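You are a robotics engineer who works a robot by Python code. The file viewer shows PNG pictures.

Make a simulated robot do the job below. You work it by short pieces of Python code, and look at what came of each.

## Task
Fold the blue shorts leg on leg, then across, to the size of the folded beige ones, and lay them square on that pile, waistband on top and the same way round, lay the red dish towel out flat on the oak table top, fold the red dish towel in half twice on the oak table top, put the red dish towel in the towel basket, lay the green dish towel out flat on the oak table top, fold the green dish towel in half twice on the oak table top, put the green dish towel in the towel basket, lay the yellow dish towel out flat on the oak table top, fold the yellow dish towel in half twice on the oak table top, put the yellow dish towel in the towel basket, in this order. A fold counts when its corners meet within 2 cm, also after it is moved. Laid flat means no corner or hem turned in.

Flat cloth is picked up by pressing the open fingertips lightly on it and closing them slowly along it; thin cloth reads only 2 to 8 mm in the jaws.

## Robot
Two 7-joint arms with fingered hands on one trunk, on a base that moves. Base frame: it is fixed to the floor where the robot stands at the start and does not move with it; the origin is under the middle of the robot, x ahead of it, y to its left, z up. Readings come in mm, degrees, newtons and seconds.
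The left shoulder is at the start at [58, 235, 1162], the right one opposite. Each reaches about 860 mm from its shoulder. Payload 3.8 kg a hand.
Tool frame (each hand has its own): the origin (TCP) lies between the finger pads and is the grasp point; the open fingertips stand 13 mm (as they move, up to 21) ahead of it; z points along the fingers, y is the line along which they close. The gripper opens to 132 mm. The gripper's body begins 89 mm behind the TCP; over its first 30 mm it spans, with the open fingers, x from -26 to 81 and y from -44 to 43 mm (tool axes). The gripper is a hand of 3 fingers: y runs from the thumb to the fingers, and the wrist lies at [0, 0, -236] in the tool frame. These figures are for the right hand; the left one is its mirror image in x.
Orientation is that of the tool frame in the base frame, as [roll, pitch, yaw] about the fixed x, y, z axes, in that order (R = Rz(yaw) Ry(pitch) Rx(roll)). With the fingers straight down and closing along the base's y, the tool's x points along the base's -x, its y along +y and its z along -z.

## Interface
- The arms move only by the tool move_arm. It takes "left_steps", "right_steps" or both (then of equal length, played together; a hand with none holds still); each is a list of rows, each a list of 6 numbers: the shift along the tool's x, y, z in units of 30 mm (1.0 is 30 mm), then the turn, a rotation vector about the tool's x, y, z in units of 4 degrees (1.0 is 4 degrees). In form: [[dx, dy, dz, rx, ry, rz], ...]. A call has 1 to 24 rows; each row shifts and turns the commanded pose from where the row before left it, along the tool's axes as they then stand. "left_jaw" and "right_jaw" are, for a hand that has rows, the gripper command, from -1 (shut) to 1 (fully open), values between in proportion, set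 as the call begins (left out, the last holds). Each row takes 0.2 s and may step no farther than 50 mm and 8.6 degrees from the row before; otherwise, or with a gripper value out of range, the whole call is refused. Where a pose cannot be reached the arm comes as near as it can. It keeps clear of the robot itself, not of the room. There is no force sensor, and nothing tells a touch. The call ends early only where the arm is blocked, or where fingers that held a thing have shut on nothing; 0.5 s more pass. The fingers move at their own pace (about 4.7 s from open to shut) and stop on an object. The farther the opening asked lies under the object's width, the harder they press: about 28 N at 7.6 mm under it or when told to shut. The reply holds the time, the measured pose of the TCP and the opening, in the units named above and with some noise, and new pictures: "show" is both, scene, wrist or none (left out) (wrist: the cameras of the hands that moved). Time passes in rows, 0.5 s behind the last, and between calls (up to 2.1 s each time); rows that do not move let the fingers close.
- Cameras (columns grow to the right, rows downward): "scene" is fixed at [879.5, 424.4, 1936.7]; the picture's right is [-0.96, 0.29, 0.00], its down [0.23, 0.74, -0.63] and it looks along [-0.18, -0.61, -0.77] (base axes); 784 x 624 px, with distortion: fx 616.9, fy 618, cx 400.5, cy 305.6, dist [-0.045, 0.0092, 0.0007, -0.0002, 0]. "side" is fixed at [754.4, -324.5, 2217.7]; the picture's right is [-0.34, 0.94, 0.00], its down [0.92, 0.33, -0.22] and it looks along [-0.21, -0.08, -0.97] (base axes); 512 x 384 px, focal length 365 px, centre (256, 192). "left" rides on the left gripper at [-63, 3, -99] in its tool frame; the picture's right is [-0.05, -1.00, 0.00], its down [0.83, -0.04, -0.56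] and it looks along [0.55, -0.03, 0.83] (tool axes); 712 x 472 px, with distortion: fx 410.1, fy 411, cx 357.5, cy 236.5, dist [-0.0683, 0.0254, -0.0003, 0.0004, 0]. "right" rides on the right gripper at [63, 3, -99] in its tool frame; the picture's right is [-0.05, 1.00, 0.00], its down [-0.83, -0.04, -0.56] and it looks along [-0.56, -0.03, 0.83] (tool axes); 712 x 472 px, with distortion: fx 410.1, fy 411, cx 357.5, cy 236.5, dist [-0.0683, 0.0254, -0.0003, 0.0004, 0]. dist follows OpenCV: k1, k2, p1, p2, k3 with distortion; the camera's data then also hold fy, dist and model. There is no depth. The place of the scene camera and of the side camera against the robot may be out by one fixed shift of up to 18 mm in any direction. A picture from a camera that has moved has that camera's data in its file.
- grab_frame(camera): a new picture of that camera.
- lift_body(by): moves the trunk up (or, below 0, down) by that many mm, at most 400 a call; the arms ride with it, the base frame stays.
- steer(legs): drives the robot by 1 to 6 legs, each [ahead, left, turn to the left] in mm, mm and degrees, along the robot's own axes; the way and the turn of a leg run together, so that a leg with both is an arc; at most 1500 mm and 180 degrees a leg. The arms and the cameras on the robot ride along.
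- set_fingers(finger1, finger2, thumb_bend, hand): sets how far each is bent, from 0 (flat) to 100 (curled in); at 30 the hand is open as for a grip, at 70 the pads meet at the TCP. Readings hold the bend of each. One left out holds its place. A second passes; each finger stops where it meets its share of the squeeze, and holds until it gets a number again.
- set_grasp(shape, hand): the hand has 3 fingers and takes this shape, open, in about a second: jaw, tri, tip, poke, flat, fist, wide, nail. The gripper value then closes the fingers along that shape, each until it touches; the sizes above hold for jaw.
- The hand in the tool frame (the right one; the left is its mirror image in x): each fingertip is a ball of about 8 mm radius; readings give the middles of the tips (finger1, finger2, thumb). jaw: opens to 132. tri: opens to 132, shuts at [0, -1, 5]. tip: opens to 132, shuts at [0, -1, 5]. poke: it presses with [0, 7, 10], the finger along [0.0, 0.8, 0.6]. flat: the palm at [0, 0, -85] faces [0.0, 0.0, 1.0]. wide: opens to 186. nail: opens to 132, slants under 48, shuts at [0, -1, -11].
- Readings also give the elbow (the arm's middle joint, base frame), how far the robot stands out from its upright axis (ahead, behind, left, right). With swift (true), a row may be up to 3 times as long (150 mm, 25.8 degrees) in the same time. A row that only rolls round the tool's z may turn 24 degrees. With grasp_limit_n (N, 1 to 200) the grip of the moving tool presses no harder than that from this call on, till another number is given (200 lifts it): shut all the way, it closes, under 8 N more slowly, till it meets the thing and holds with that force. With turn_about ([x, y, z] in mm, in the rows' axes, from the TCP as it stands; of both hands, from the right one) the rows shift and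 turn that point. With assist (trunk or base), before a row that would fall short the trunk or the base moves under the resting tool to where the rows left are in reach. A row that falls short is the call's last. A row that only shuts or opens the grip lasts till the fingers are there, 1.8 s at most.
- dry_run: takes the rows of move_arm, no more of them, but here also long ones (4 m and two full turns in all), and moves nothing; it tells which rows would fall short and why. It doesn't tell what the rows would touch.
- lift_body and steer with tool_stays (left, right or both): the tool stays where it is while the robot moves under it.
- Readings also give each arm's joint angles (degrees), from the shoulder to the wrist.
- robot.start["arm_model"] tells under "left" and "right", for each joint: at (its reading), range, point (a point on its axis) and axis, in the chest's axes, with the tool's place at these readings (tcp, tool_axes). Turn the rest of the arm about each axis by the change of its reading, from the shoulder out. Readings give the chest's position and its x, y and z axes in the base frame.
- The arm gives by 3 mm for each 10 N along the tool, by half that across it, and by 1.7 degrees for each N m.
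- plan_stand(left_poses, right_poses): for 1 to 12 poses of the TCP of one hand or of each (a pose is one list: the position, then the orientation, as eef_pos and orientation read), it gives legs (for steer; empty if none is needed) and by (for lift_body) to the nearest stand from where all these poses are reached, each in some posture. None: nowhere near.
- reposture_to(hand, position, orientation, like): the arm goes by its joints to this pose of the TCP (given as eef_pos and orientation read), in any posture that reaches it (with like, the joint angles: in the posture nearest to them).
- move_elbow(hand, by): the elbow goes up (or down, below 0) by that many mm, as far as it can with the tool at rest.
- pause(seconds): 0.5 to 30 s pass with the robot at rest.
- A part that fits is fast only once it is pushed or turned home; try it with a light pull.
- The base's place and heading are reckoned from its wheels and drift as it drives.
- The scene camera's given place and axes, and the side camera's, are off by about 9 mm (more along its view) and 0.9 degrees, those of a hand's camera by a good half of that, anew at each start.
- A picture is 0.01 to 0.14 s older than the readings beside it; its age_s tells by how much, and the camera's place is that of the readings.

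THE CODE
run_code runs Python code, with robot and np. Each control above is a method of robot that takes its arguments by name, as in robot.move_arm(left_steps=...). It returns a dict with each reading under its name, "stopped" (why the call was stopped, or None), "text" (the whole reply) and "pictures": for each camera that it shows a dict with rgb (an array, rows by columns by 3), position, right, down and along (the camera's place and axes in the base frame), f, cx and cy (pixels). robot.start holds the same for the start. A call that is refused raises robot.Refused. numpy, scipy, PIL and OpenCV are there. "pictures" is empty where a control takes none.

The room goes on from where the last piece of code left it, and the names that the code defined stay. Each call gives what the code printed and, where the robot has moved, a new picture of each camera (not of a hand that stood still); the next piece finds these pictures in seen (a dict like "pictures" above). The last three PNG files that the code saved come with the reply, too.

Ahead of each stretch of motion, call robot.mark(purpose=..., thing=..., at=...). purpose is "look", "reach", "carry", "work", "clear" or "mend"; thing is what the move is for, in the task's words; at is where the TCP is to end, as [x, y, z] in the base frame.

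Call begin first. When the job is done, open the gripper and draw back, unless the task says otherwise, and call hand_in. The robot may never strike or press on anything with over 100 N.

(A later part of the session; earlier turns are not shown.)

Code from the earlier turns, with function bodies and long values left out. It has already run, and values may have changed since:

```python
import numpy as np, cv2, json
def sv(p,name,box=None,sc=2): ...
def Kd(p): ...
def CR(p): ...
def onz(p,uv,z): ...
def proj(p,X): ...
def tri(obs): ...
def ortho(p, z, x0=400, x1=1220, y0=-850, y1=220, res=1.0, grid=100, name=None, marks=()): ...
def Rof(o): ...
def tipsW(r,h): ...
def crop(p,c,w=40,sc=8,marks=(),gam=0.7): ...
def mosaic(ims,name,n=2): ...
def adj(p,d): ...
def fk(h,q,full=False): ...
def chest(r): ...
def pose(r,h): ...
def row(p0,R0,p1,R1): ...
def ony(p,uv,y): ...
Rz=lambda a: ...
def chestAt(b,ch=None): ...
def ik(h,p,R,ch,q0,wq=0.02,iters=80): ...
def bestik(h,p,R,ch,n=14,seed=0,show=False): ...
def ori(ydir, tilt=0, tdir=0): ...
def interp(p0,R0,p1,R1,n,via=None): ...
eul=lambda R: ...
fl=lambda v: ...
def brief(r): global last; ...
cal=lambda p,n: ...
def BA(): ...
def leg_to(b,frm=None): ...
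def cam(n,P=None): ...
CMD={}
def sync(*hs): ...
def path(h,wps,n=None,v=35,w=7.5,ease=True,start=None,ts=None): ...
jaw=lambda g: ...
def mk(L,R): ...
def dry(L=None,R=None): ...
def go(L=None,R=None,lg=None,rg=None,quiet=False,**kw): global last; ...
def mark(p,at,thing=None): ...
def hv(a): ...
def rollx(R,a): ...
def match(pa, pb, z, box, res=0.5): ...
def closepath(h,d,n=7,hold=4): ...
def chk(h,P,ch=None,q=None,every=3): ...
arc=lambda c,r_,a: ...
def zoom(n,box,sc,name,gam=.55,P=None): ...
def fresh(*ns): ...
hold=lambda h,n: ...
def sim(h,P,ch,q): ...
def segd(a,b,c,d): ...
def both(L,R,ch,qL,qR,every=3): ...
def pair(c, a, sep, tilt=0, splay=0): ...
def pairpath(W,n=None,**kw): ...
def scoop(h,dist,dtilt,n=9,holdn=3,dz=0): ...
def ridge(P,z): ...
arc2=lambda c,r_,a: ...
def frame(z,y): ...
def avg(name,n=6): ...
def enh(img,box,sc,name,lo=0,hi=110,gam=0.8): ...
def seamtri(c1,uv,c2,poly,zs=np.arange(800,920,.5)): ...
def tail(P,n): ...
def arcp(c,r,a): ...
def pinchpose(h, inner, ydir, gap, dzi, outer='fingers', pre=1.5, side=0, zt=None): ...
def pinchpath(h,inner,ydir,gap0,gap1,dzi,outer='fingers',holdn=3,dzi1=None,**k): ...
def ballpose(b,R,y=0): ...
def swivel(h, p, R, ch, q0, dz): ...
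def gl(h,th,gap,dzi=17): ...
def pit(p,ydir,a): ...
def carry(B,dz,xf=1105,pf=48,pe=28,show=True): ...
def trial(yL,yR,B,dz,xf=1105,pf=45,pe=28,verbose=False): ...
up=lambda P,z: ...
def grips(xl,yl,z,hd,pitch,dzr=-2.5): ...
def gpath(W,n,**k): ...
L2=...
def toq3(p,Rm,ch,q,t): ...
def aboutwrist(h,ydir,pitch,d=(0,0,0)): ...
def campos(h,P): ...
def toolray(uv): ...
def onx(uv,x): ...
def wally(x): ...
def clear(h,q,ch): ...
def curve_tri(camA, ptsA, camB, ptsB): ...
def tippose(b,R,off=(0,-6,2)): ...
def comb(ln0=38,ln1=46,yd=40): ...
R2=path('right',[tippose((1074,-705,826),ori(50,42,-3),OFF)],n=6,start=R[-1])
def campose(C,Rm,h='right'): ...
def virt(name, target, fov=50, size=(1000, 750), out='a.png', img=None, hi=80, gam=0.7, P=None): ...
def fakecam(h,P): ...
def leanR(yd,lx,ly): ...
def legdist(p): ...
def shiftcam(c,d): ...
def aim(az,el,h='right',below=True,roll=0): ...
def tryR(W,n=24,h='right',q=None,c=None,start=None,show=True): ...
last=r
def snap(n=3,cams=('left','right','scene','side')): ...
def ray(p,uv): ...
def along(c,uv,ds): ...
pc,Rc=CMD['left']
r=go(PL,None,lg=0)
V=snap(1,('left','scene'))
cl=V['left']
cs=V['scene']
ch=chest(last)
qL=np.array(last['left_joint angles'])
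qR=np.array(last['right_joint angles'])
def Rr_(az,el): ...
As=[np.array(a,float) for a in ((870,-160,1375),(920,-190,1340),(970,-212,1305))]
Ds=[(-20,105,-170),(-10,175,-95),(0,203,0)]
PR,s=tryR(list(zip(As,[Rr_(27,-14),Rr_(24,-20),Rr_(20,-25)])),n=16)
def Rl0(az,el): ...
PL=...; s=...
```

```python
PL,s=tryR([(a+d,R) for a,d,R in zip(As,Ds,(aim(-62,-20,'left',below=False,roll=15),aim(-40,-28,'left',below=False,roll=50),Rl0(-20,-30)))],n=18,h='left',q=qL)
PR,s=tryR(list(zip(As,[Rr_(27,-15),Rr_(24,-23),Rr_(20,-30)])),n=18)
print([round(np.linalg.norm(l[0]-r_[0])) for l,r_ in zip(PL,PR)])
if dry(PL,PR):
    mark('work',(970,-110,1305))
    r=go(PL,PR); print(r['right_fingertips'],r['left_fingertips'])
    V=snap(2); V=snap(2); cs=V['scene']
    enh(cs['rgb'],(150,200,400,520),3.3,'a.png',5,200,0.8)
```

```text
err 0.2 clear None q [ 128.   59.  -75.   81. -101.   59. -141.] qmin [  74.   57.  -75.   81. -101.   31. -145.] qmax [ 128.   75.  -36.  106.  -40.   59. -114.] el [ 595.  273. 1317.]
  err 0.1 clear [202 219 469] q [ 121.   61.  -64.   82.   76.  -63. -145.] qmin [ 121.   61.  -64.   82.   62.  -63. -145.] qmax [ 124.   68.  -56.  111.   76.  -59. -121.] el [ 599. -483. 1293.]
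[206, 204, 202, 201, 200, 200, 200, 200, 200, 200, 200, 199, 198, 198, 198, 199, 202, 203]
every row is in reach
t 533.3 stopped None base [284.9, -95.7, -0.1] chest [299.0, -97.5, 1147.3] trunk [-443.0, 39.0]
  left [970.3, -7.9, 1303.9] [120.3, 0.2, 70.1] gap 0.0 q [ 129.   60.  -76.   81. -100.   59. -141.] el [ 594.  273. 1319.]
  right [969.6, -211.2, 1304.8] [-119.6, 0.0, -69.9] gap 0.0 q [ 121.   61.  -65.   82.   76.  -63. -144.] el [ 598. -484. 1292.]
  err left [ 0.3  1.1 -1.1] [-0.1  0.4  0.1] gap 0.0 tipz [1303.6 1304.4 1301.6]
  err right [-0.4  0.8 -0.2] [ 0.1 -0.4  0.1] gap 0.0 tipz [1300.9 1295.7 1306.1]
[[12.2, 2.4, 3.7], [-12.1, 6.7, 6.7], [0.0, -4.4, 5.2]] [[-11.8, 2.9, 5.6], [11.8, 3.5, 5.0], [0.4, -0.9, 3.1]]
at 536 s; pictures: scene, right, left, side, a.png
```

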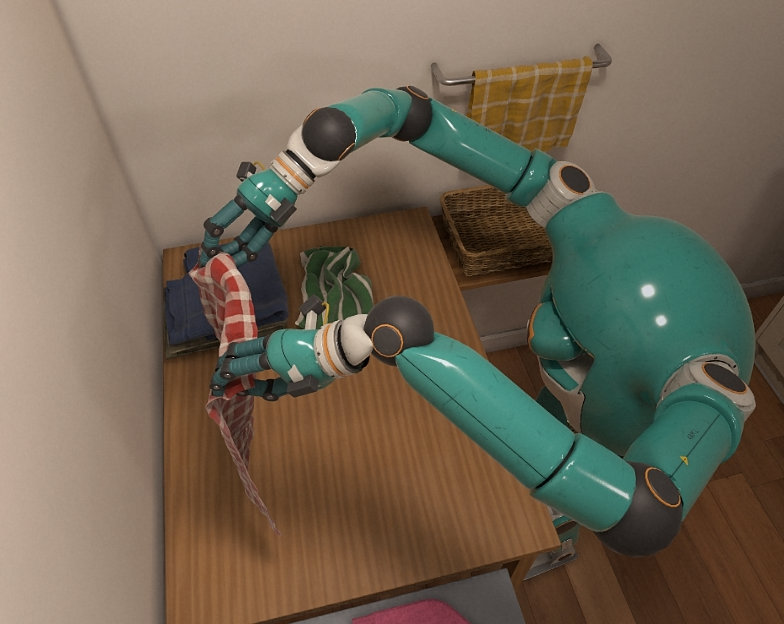

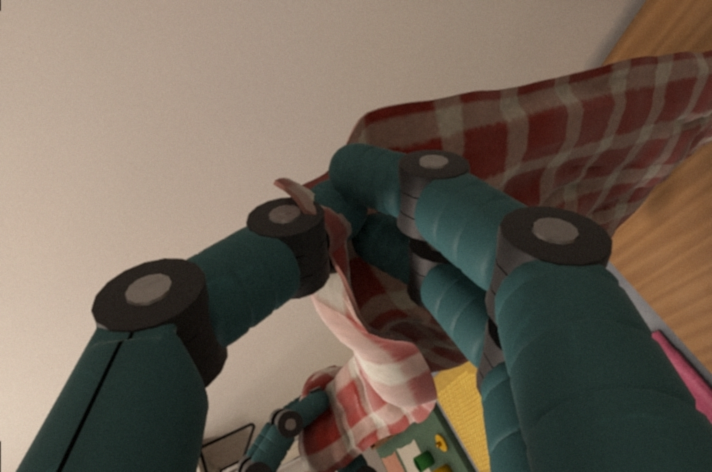

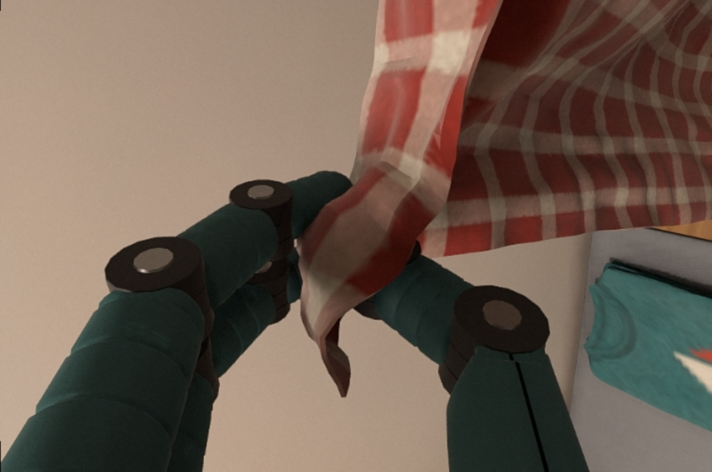

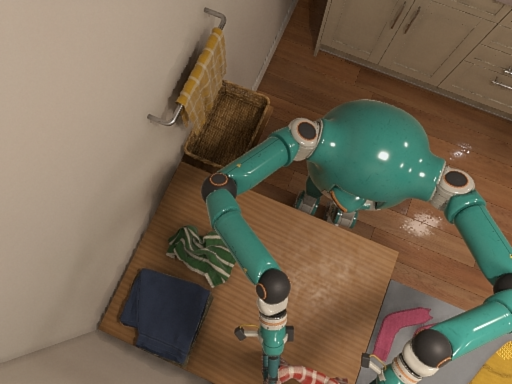

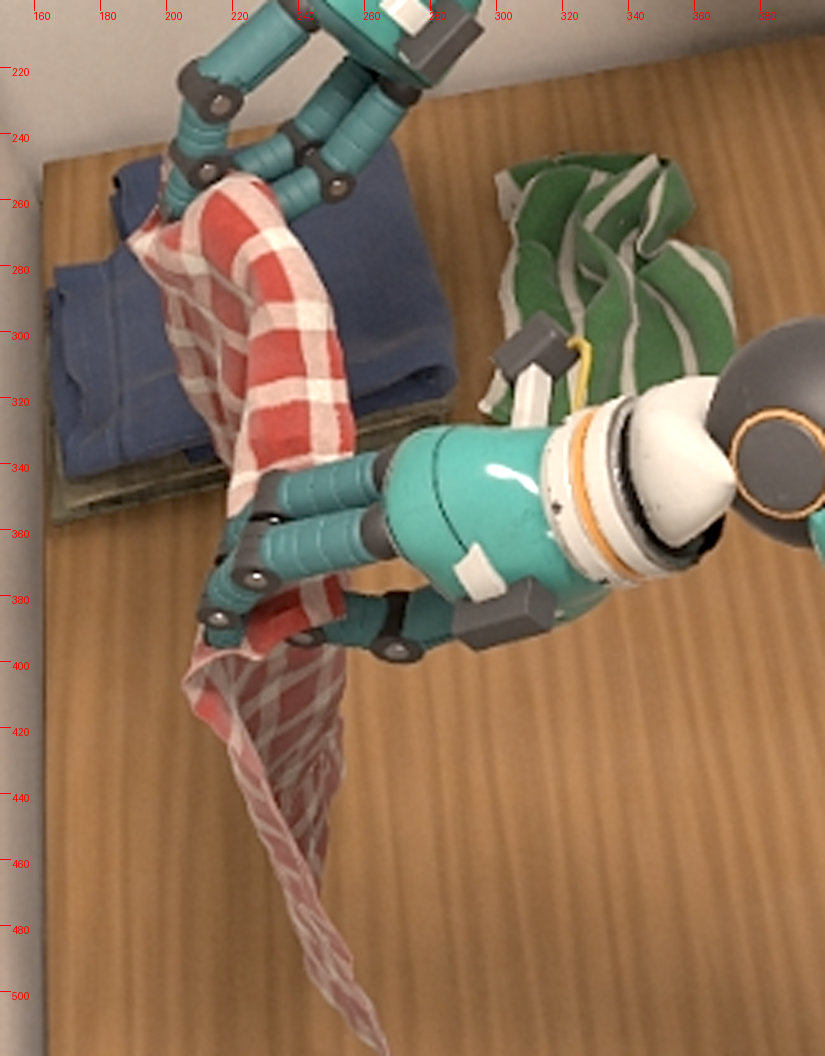

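```python
ch=chest(last); qL=np.array(last['left_joint angles']); qR=np.array(last['right_joint angles'])
print('bottom left',onx(cs,(276,531),990))
def hands(x,yc,z,sep,az,el,dxL=0,dzL=0):
    return (np.array([x+dxL,yc+sep/2,z+dzL]),Rl0(-az,el)),(np.array([x,yc-sep/2,z]),Rr_(az,el))
def hpath(W,n,**k):
    H=[hands(*w) for w in W]
    return path('left',[h[0] for h in H],n=n,**k),path('right',[h[1] for h in H],n=n,**k)
PL,PR=hpath([(1075,-125,1255,218,15,-30,0,-12)],7)
both(PL,PR,ch,qL,qR,6)
# the whole lay-down, in the model
L2,R2=hpath([(1075,-125,1255,218,15,-30,0,-12),(1085,-125,1195,218,15,-30,0,-12),(900,-125,1020,218,15,-35,0,-10),(740,-125,880,218,18,-42,5,-4),(650,-125,835,218,20,-45,10,0)],30)
both(L2,R2,ch,qL,qR,4); print([clear('right',a[1],ch) for a in sim('right',R2,ch,qR)][::3])
```

```text
Traceback (most recent call last):
  File "code304", line 2, in <module>
    print('bottom left',onx(cs,(276,531),990))
                        ~~~^^^^^^^^^^^^^^^^^^
TypeError: onx() takes 2 positional arguments but 3 were given
at 536 s; pictures: none, as the robot has not moved
```

```python
def onpl(c,uv,ax,val):
    v=ray(c,uv)[0]; o=np.array(c['position'],float); return o+v*(val-o[ax])/v[ax]
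print('bottom left',onpl(cs,(276,531),0,960),onpl(cs,(276,531),2,930))
def hands(x,yc,z,sep,az,el,dxL=0,dzL=0):
    return (np.array([x+dxL,yc+sep/2,z+dzL]),Rl0(-az,el)),(np.array([x,yc-sep/2,z]),Rr_(az,el))
def hpath(W,n,startL=None,startR=None,**k):
    H=[hands(*w) for w in W]
    return path('left',[h[0] for h in H],n=n,start=startL,**k),path('right',[h[1] for h in H],n=n,start=startR,**k)
L2,R2=hpath([(1075,-125,1255,218,15,-30,0,-12),(1085,-125,1195,218,15,-30,0,-12),(900,-125,1020,218,15,-35,0,-10),(740,-125,880,218,18,-42,5,-4),(650,-125,835,218,20,-45,10,0)],30)
both(L2,R2,ch,qL,qR,4); print([clear('right',a[1],ch) for a in sim('right',R2,ch,qR)][::3])
```

```text
bottom left [ 960.    86.8 1035.9] [969.3  46.3 930. ]
0 L 0 [ 986.  -10. 1302.] [ 128.   57.  -76.   77. -100.   58. -142.] R 0 [ 987. -216. 1304.] [ 121.   59.  -65.   77.   77.  -62. -147.] elR [ 604. -475. 1291.] d 328
4 L 0 [1073.  -16. 1249.] [ 123.   44.  -79.   55. -102.   50. -148.] R 0 [1074. -234. 1257.] [ 118.   48.  -67.   56.   75.  -54. -156.] elR [ 635. -426. 1266.] d 317
8 L 0 [1079.  -16. 1157.] [ 116.   46.  -82.   63. -110.   44. -138.] R 0 [1077. -234. 1163.] [ 110.   51.  -70.   66.   68.  -48. -146.] elR [ 638. -451. 1224.] d 314
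12 L 0 [1009.  -16. 1086.] [ 112.   54.  -85.   88. -126.   48. -116.] R 0 [1002. -234. 1092.] [ 102.   61.  -72.   92.   55.  -51. -126.] elR [ 612. -509. 1203.] d 311
16 L 0 [ 914.  -16. 1022.] [ 106.   61.  -86.  112. -140.   58.  -98.] R 0 [ 907. -234. 1026.] [  94.   68.  -72.  116.   42.  -58. -109.] elR [ 583. -550. 1182.] d 310
20 L 0 [839. -16. 952.] [  99.   61.  -88.  126. -150.   65.  -89.] R 0 [ 831. -234.  954.] [  86.   70.  -75.  130.   32.  -63. -100.] elR [ 567. -568. 1153.] d 313
24 L 0 [761. -16. 887.] [  91.   59.  -92.  136. -160.   73.  -83.] R 0 [ 752. -234.  888.] [ 76.  70. -79. 140.  19. -69. -94.] elR [ 553. -577. 1114.] d 316
26 L 4 [718. -16. 861.] [  83.   57.  -90.  140. -164.   79.  -84.] R 7 [ 709. -234.  862.] [  60.   66.  -68.  144.   14.  -75. -101.] elR [ 524. -586. 1054.] d 318
27 L 9 [696. -16. 850.] [  86.   55.  -95.  142. -164.   81.  -80.] R 12 [ 686. -234.  851.] [  18.   31.  -25.  144.   10.  -87. -151.] elR [ 370. -492.  858.] d 318
28 L 14 [672. -16. 840.] [ 107.   46. -120.  144. -164.   80.  -56.] R 25 [ 662. -234.  840.] [   8.   14.  -18.  144.    5.  -88. -172.] elR [ 299. -408.  825.] d 311
29 L 15 [660. -16. 835.] [ 124.   27. -137.  144. -164.   78.  -29.] R 32 [ 650. -234.  835.] [   5.   15.  -19.  144.    5.  -86. -172.] elR [ 285. -411.  827.] d 307
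[(240, 262, 469), (274, 306, 467), (272, 304, 470), (250, 274, 470), (208, 228, 468), (169, 193, 465), (148, 175, 462), (138, 163, 458), (138, 156, 453), (294, 234, 449)]
at 536 s; pictures: none, as the robot has not moved
```

```python
PL,PR=hpath([(1095,-125,1235,219,15,-30,0,-10)],7)
mark('carry',(1095,-125,1235))
if dry(PL,PR):
    r=go(PL,PR); print(r['right_fingertips'],r['left_fingertips'])
    V=snap(2); V=snap(1); cs=V['scene']
    enh(cs['rgb'],(80,240,300,540),3.5,'a.png',5,200,0.8)
```

```text
every row is in reach
t 538.6 stopped None base [284.9, -95.7, -0.1] chest [298.8, -97.3, 1147.3] trunk [-443.0, 39.0]
  left [1096.0, -14.2, 1223.2] [119.9, 0.2, 74.9] gap 0.0 q [ 121.   41.  -78.   49. -102.   48. -152.] el [ 648.  185. 1266.]
  right [1094.5, -233.6, 1235.0] [-120.0, -0.1, -75.0] gap 0.0 q [ 116.   45.  -66.   50.   74.  -52. -159.] el [ 644. -411. 1252.]
  err left [ 1.   1.3 -1.8] [-0.2 -0.  -0.1] gap 0.0 tipz [1223.  1223.7 1220.9]
  err right [-0.5  0.9  0. ] [-0.1 -0.   0. ] gap 0.0 tipz [1231.1 1225.8 1236.2]
[[12.2, 2.4, 3.7], [-12.1, 6.7, 6.7], [0.0, -4.4, 5.2]] [[-11.8, 2.9, 5.6], [11.8, 3.5, 5.0], [0.4, -0.9, 3.1]]
at 541 s; pictures: scene, right, left, side, a.png
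```

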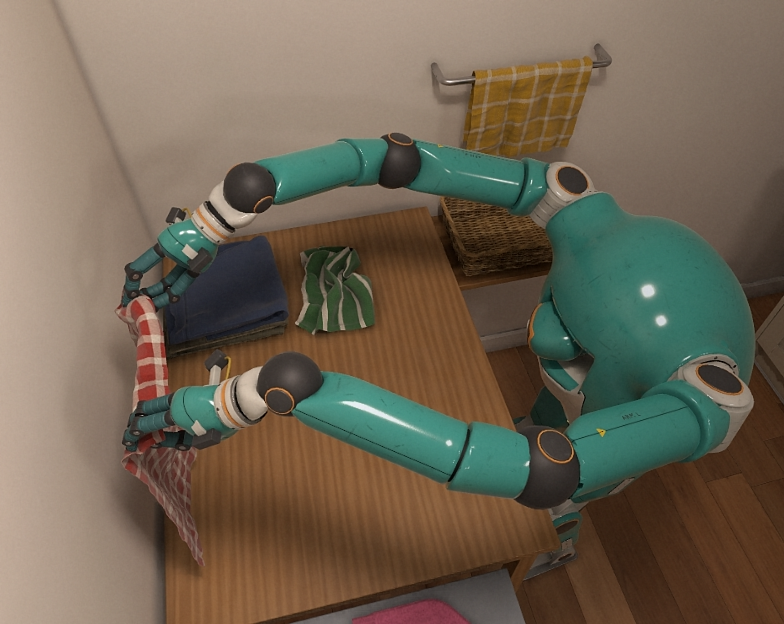

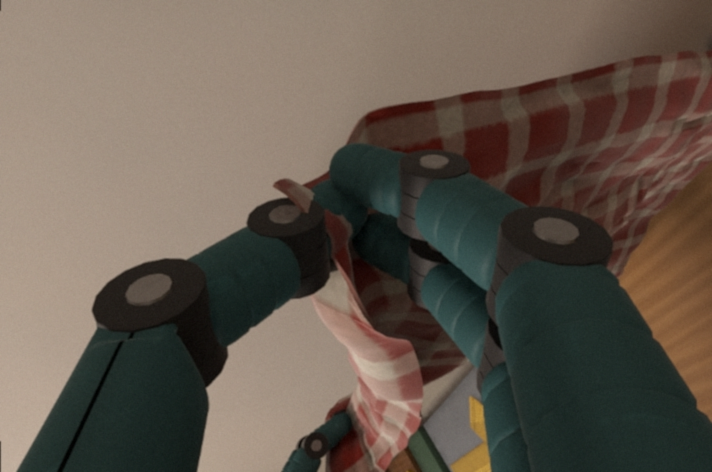

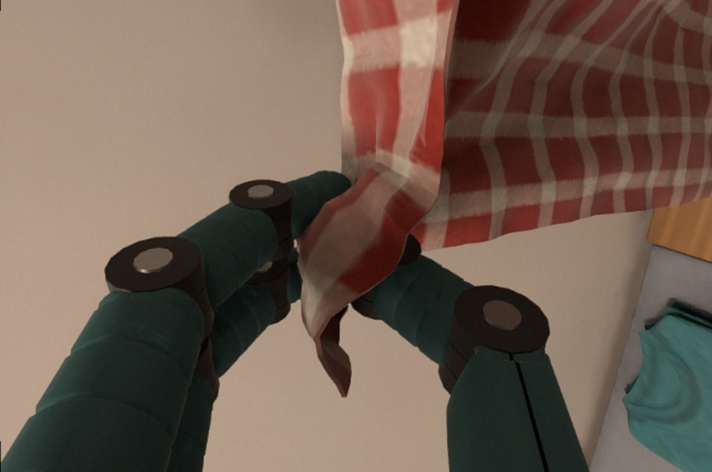

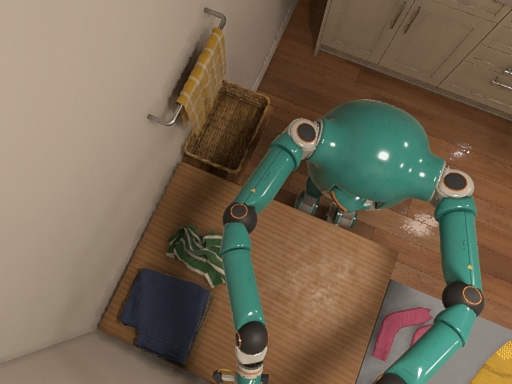

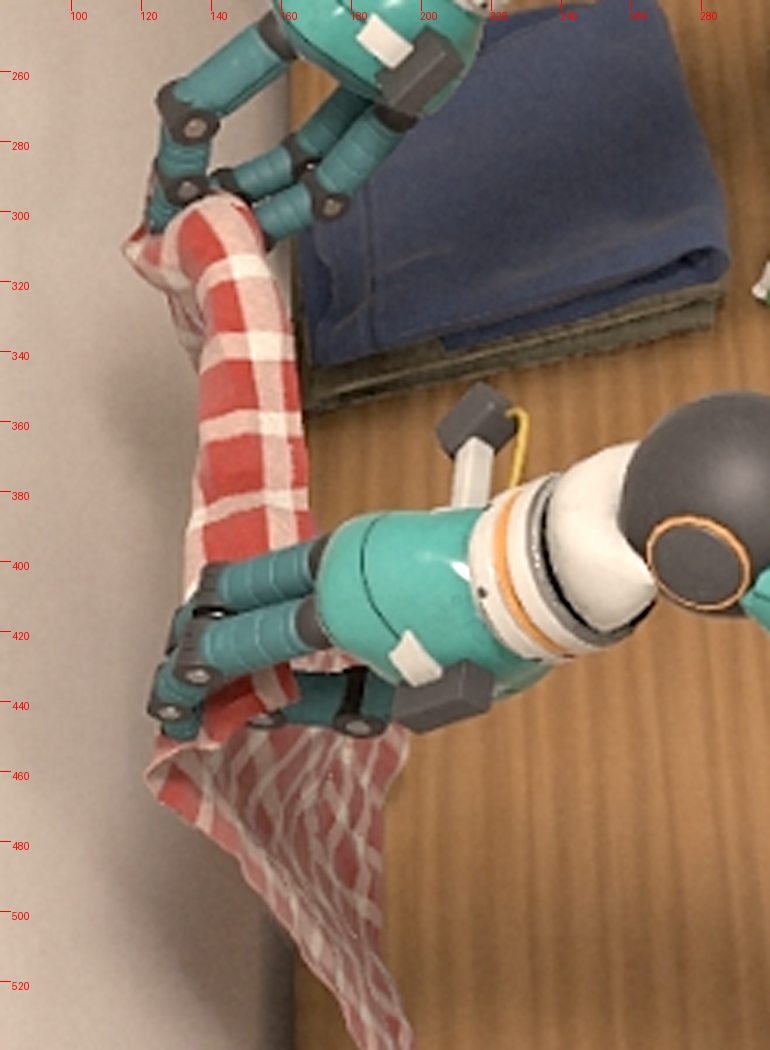

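```python
PL,PR=hpath([(1092,-125,1190,222,15,-30,0,-8),(1055,-125,1150,222,15,-31,0,-8),(915,-125,1040,222,15,-38,4,-6)],11)
mark('work',(915,-125,1040))
r=go(PL,PR,quiet=True)
V=snap(1,('scene','side')); cs=V['scene']; cd=V['side']
ortho(cs,802,700,1200,-420,180,0.6,50,'a.png')
```

```text
err left [ 0.1  0.  -1.2] [ 0.  -0.   0.2] gap 0.0 tipz [1032.4 1032.5 1030.2]
  err right [-1.1  1.1  0.8] [-0. -0. -0.] gap 0.0 tipz [1036.6 1031.4 1041.3]
at 545 s; pictures: scene, right, left, side, a.png
```

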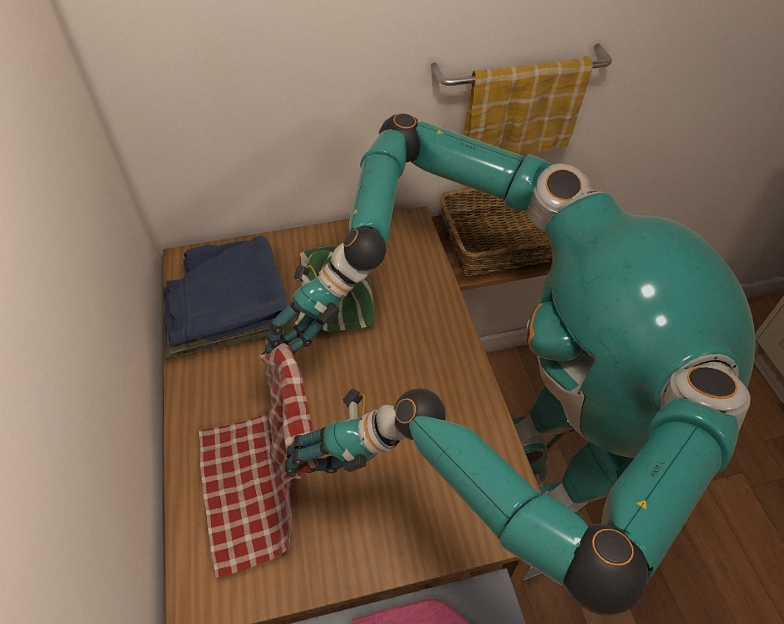

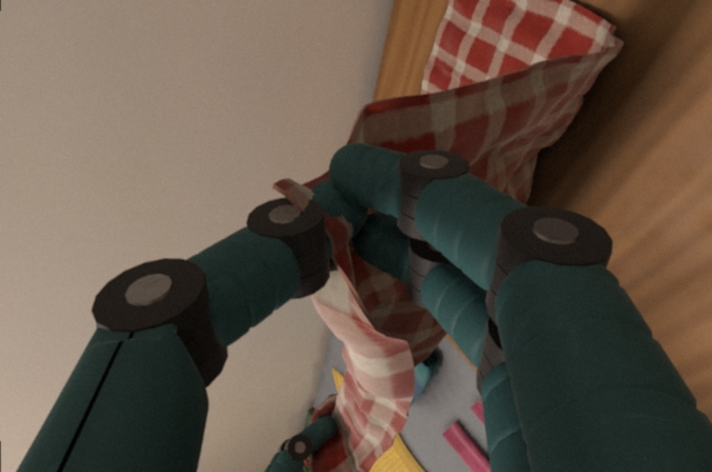

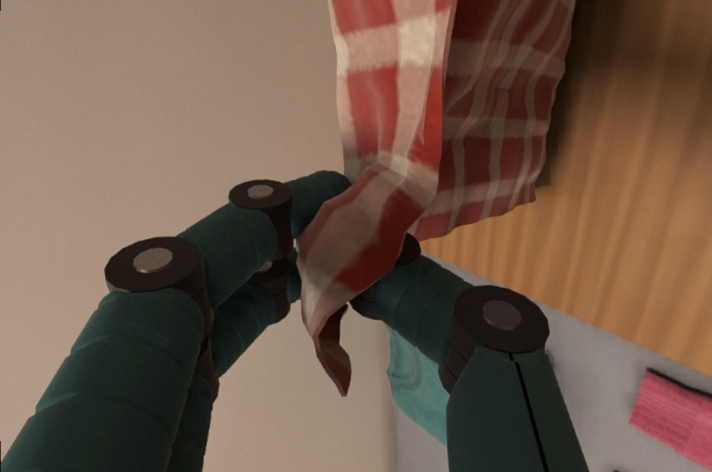

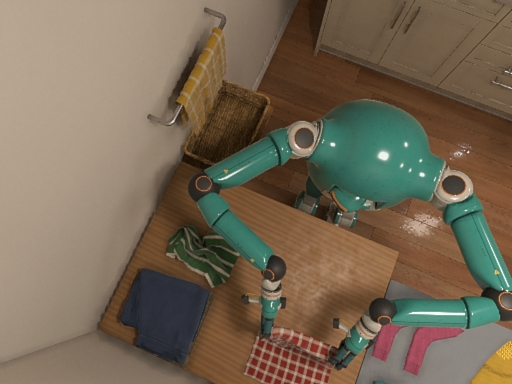

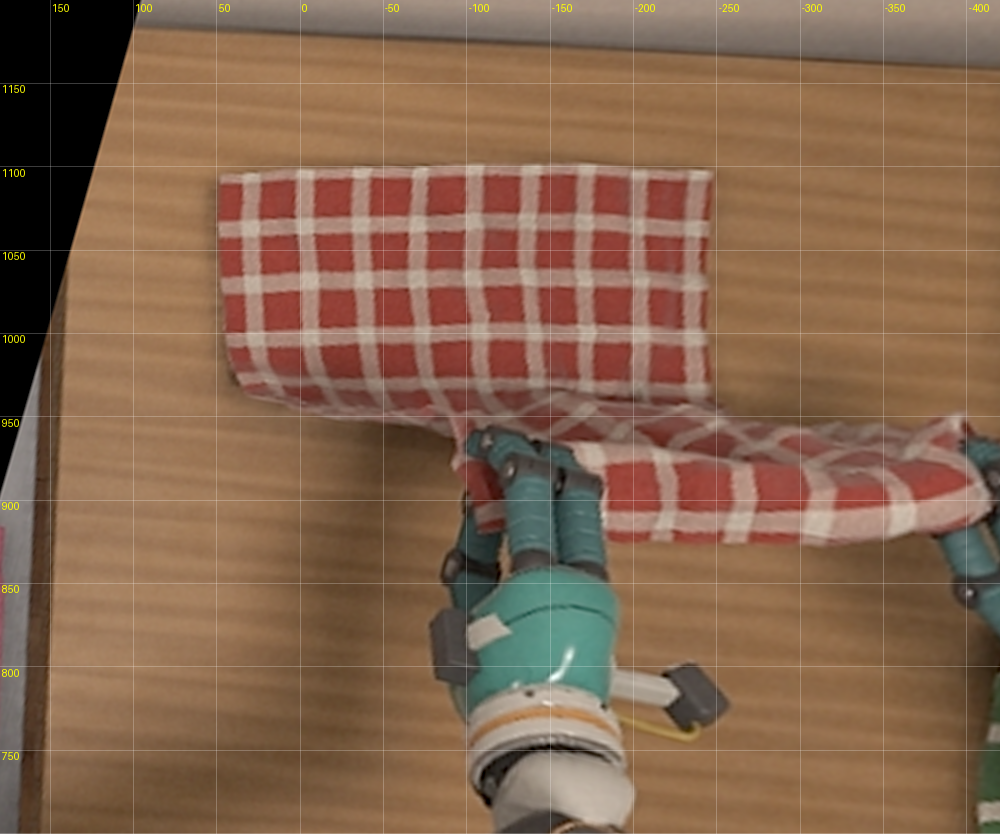

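```python
mark('work',(740,-108,900))
r=robot.steer(legs=[[-90,0,0]]); last=r; sync(); brief(r)
pR=CMD['right'][0]; print(pR)
PL,PR=hpath([(pR[0]-85,-110,925,243,14,-46,-8,-3)],6)
r=go(PL,PR); print(r['right_fingertips'],r['left_fingertips'])
V=snap(1,('scene','side')); cs=V['scene']; cd=V['side']
ortho(cs,802,600,1150,-420,180,0.6,50,'a.png'); ortho(cd,802,600,1150,-420,180,0.6,50,'b.png')
```

```text
t 546.5 stopped None base [196.3, -98.3, -0.5] chest [206.4, -97.4, 1147.2] trunk [-443.0, 39.0]
  left [826.8, -14.6, 1033.7] [127.9, 0.0, 75.1] gap 0.0 q [ 109.   60.  -86.  109. -131.   57. -103.] el [ 525.  301. 1227.]
  right [821.5, -235.9, 1041.5] [-127.9, 0.0, -75.1] gap 0.0 q [  98.   68.  -73.  112.   50.  -58. -114.] el [ 495. -543. 1197.]
[ 821.5 -235.9 1041.5]
t 548.9 stopped None base [196.0, -98.3, -0.5] chest [207.2, -97.0, 1147.1] trunk [-443.0, 39.0]
  left [729.4, 11.9, 922.0] [135.9, 0.0, 76.0] gap 0.0 q [  98.   64.  -89.  126. -142.   64.  -92.] el [ 512.  331. 1182.]
  right [737.2, -230.8, 924.2] [-136.1, 0.0, -76.0] gap 0.0 q [  88.   66.  -77.  125.   40.  -65. -102.] el [ 491. -551. 1150.]
  err left [0.9 0.4 0. ] [-0.  -0.1  0. ] gap 0.0 tipz [920.6 920.8 919.1]
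  err right [ 0.7  0.7 -0.8] [-0.   0.1 -0. ] gap 0.0 tipz [919.9 914.7 923.9]
[[12.2, 2.4, 3.7], [-12.1, 6.7, 6.7], [-0.4, -4.1, 4.4]] [[-12.2, 4.0, 5.8], [11.8, 3.5, 5.0], [0.4, -0.9, 3.1]]
at 549 s; pictures: scene, right, left, side, a.png, b.png
```

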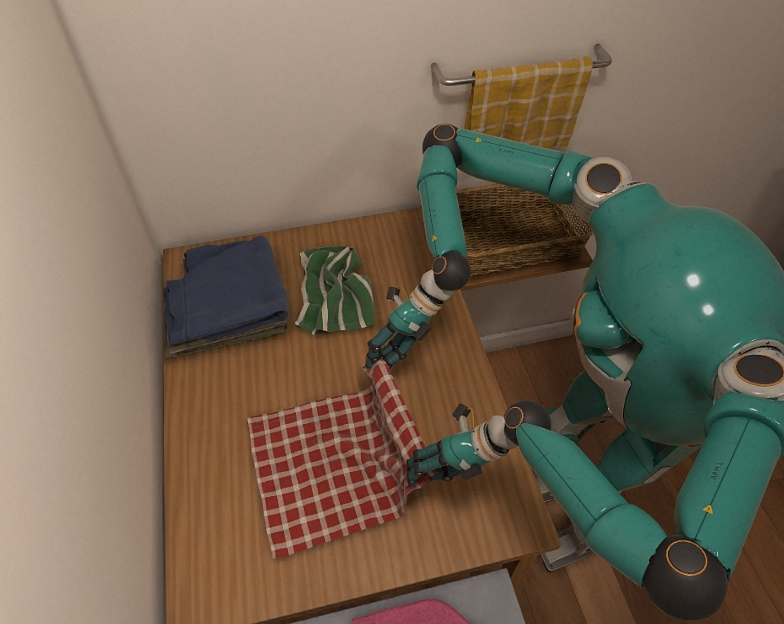

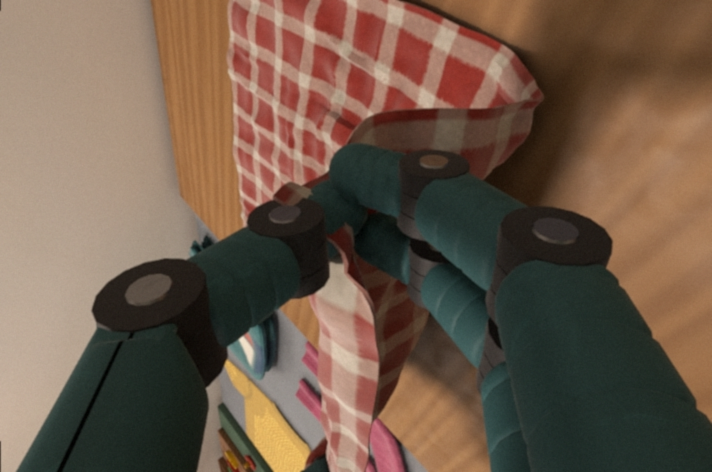

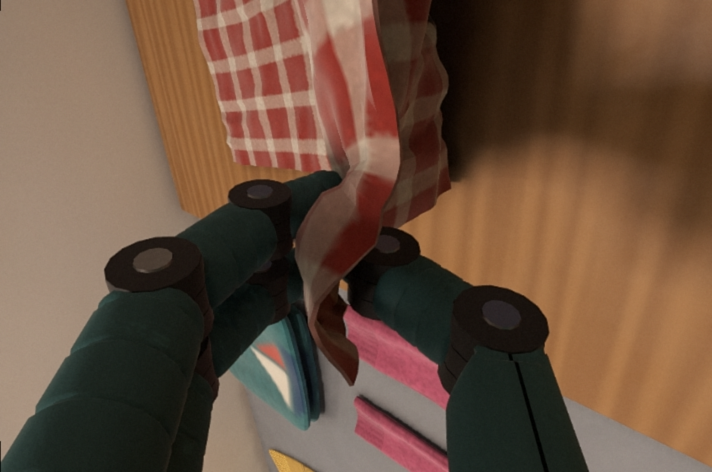

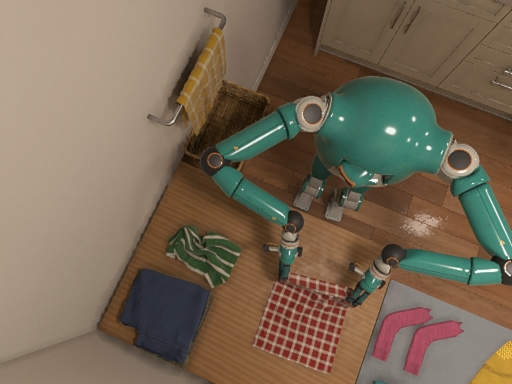

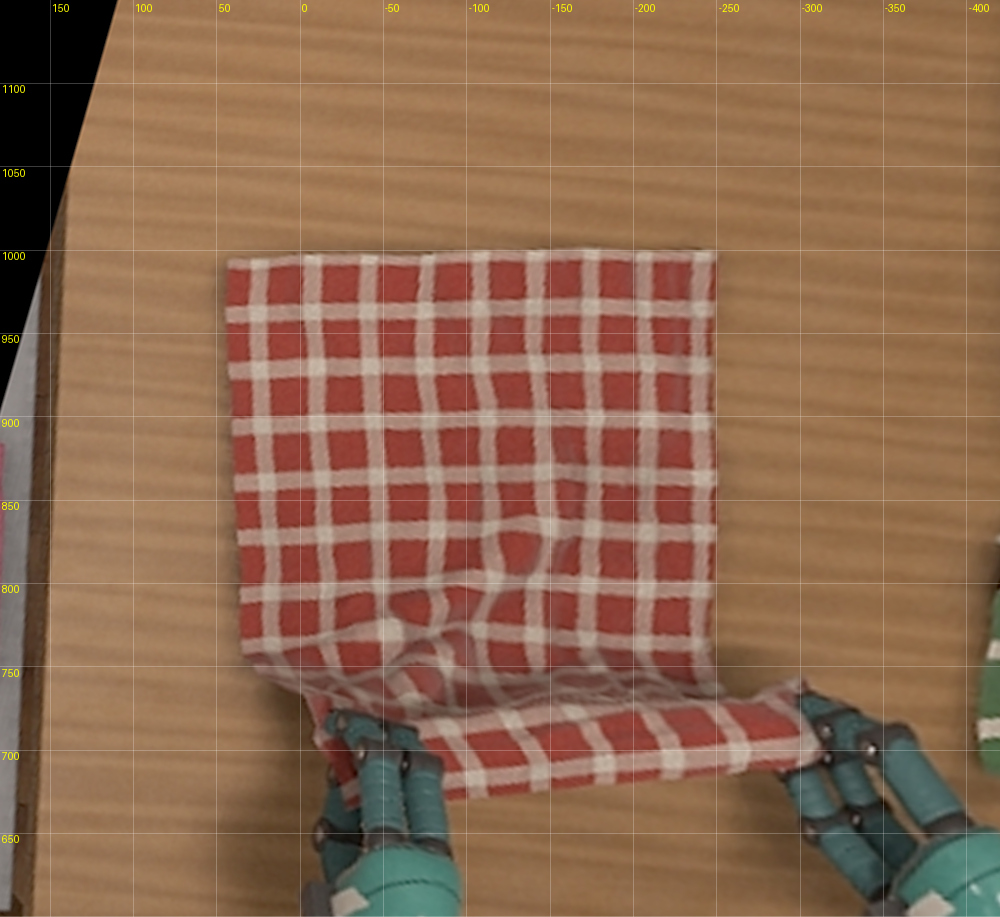

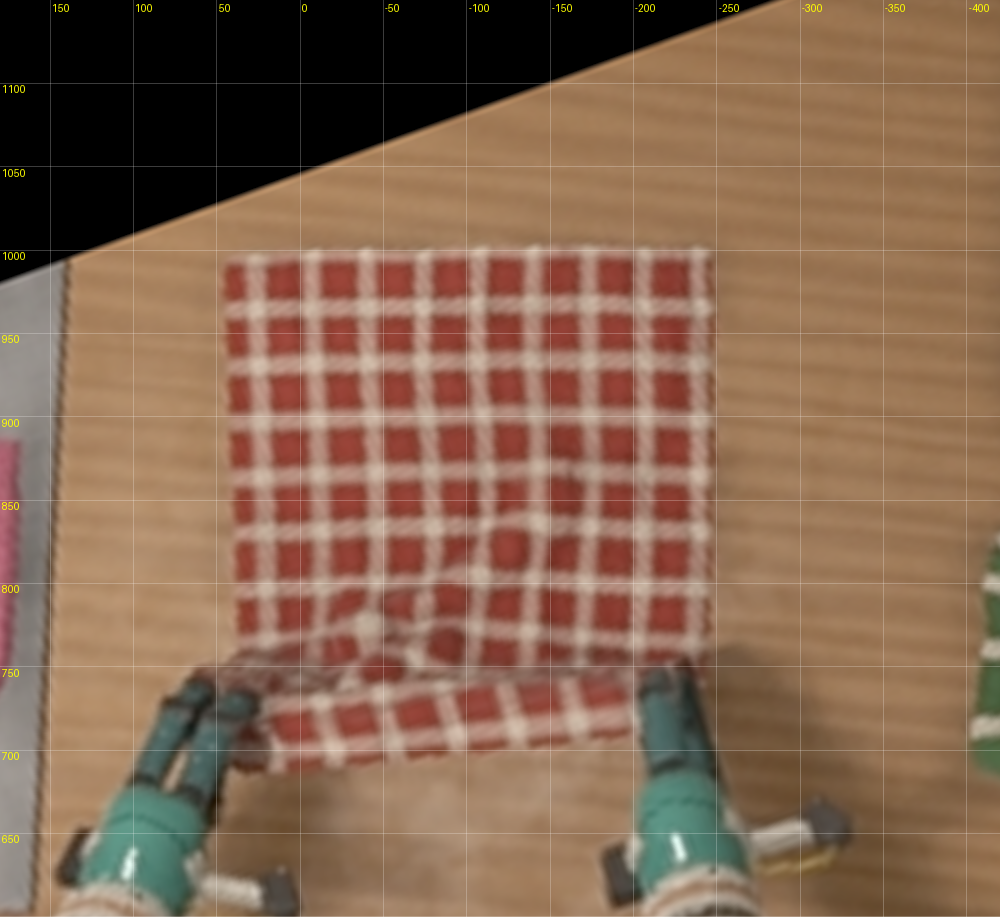

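```python
ch=chest(last); qL=np.array(last['left_joint angles']); qR=np.array(last['right_joint angles'])
PL,PR=hpath([(672,-110,868,246,13,-52,8,0),(628,-110,834,248,12,-56,14,1)],7)
both(PL,PR,ch,qL,qR,3); print([clear('right',a[1],ch) for a in sim('right',PR,ch,qR)][::2])
L2,R2=hpath([(590,-110,834,258,12,-60,8,1),(560,-110,880,290,12,-68,0,1)],6,startL=PL[-1],startR=PR[-1])
both(PL+L2,PR+R2,ch,qL,qR,3); print([clear('right',a[1],ch) for a in sim('right',PR+R2,ch,qR)][::2]); ok=dry(PL+L2,PR+R2)
```

```text
0 L 0 [722.  12. 914.] [  98.   63.  -89.  127. -142.   65.  -91.] R 0 [ 728. -232.  917.] [  87.   67.  -77.  126.   39.  -66. -101.] elR [ 489. -552. 1147.] d 316
3 L 0 [681.  13. 869.] [  94.   61.  -92.  130. -144.   68.  -87.] R 0 [ 675. -233.  870.] [ 83.  65. -80. 132.  36. -71. -96.] elR [ 486. -554. 1124.] d 308
6 L 0 [642.  14. 835.] [  91.   59.  -94.  133. -145.   72.  -83.] R 0 [ 628. -234.  834.] [ 79.  63. -82. 136.  33. -75. -91.] elR [ 485. -552. 1101.] d 300
[(118, 178, 470), (121, 177, 472), (128, 177, 474), (136, 179, 476)]
0 L 0 [722.  12. 914.] [  98.   63.  -89.  127. -142.   65.  -91.] R 0 [ 728. -232.  917.] [  87.   67.  -77.  126.   39.  -66. -101.] elR [ 489. -552. 1147.] d 316
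3 L 0 [681.  13. 869.] [  94.   61.  -92.  130. -144.   68.  -87.] R 0 [ 675. -233.  870.] [ 83.  65. -80. 132.  36. -71. -96.] elR [ 486. -554. 1124.] d 308
6 L 0 [642.  14. 835.] [  91.   59.  -94.  133. -145.   72.  -83.] R 0 [ 628. -234.  834.] [ 79.  63. -82. 136.  33. -75. -91.] elR [ 485. -552. 1101.] d 300
9 L 0 [591.  20. 836.] [  91.   60.  -94.  140. -141.   76.  -81.] R 0 [ 584. -241.  836.] [ 79.  65. -82. 142.  38. -79. -90.] elR [ 481. -557. 1106.] d 307
10 L 0 [577.  25. 848.] [  93.   61.  -93.  142. -136.   77.  -81.] R 3 [ 572. -246.  848.] [ 77.  66. -77. 144.  44. -81. -92.] elR [ 475. -562. 1106.] d 312
11 L 5 [565.  31. 869.] [  97.   64.  -91.  144. -128.   76.  -83.] R 7 [ 563. -252.  868.] [  55.   57.  -46.  144.   49. -100. -108.] elR [ 441. -559. 1014.] d 319
12 L 9 [560.  35. 881.] [  98.   65.  -89.  144. -123.   76.  -85.] R 6 [ 560. -255.  880.] [  47.   46.  -31.  144.   47. -113. -119.] elR [ 422. -527.  952.] d 324
[(118, 178, 470), (121, 177, 472), (128, 177, 474), (136, 179, 476), (132, 176, 473), (123, 167, 469), (246, 200, 463)]
every row is in reach
at 549 s; pictures: scene, side
```

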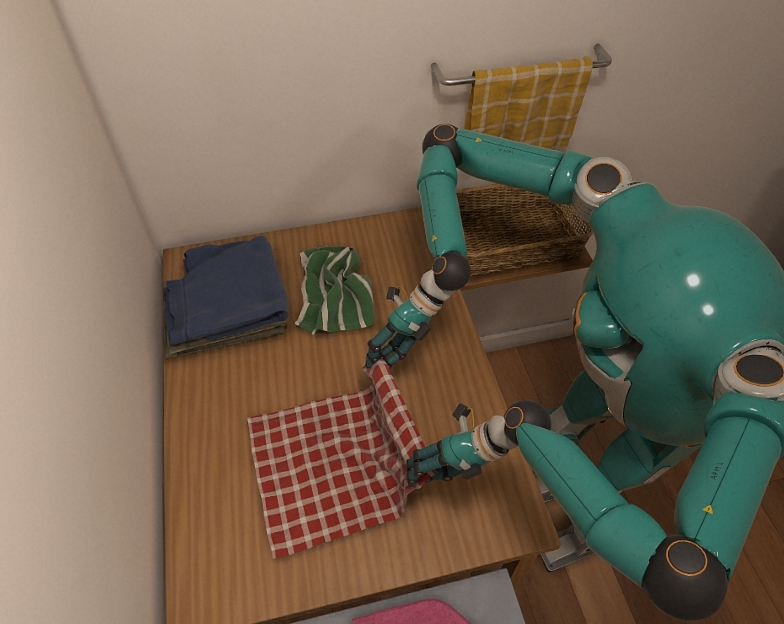

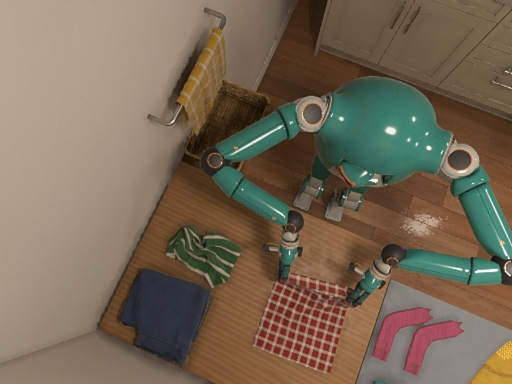

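```python
mark('work',(628,-110,834))
r=go(PL,PR); print(r['right_fingertips'],r['left_fingertips'])
V=snap(2); cs=V['scene']; cd=V['side']
ortho(cs,802,520,1050,-350,150,0.5,50,'a.png'); ortho(cd,802,520,1050,-350,150,0.5,50,'b.png')
```

```text
t 550.9 stopped None base [196.0, -98.3, -0.5] chest [207.3, -97.0, 1147.0] trunk [-443.0, 39.0]
  left [643.0, 13.6, 834.5] [145.8, 0.2, 78.0] gap 0.0 q [  91.   59.  -94.  132. -146.   71.  -83.] el [ 520.  321. 1137.]
  right [628.3, -233.8, 834.0] [-146.1, 0.0, -78.0] gap 0.0 q [ 79.  63. -82. 136.  33. -75. -91.] el [ 485. -552. 1100.]
  err left [ 1.  -0.4 -0.5] [-0.2 -0.2  0. ] gap 0.0 tipz [832.  833.4 831.4]
  err right [ 0.3  0.2 -0. ] [-0.   0.1  0. ] gap 0.0 tipz [829.6 824.7 832.6]
[[12.2, 2.4, 3.7], [-12.1, 6.7, 6.7], [-0.4, -4.1, 4.4]] [[-12.2, 4.0, 5.8], [12.0, 5.1, 4.8], [0.4, -0.9, 3.1]]
at 551 s; pictures: scene, right, left, side, a.png, b.png
```

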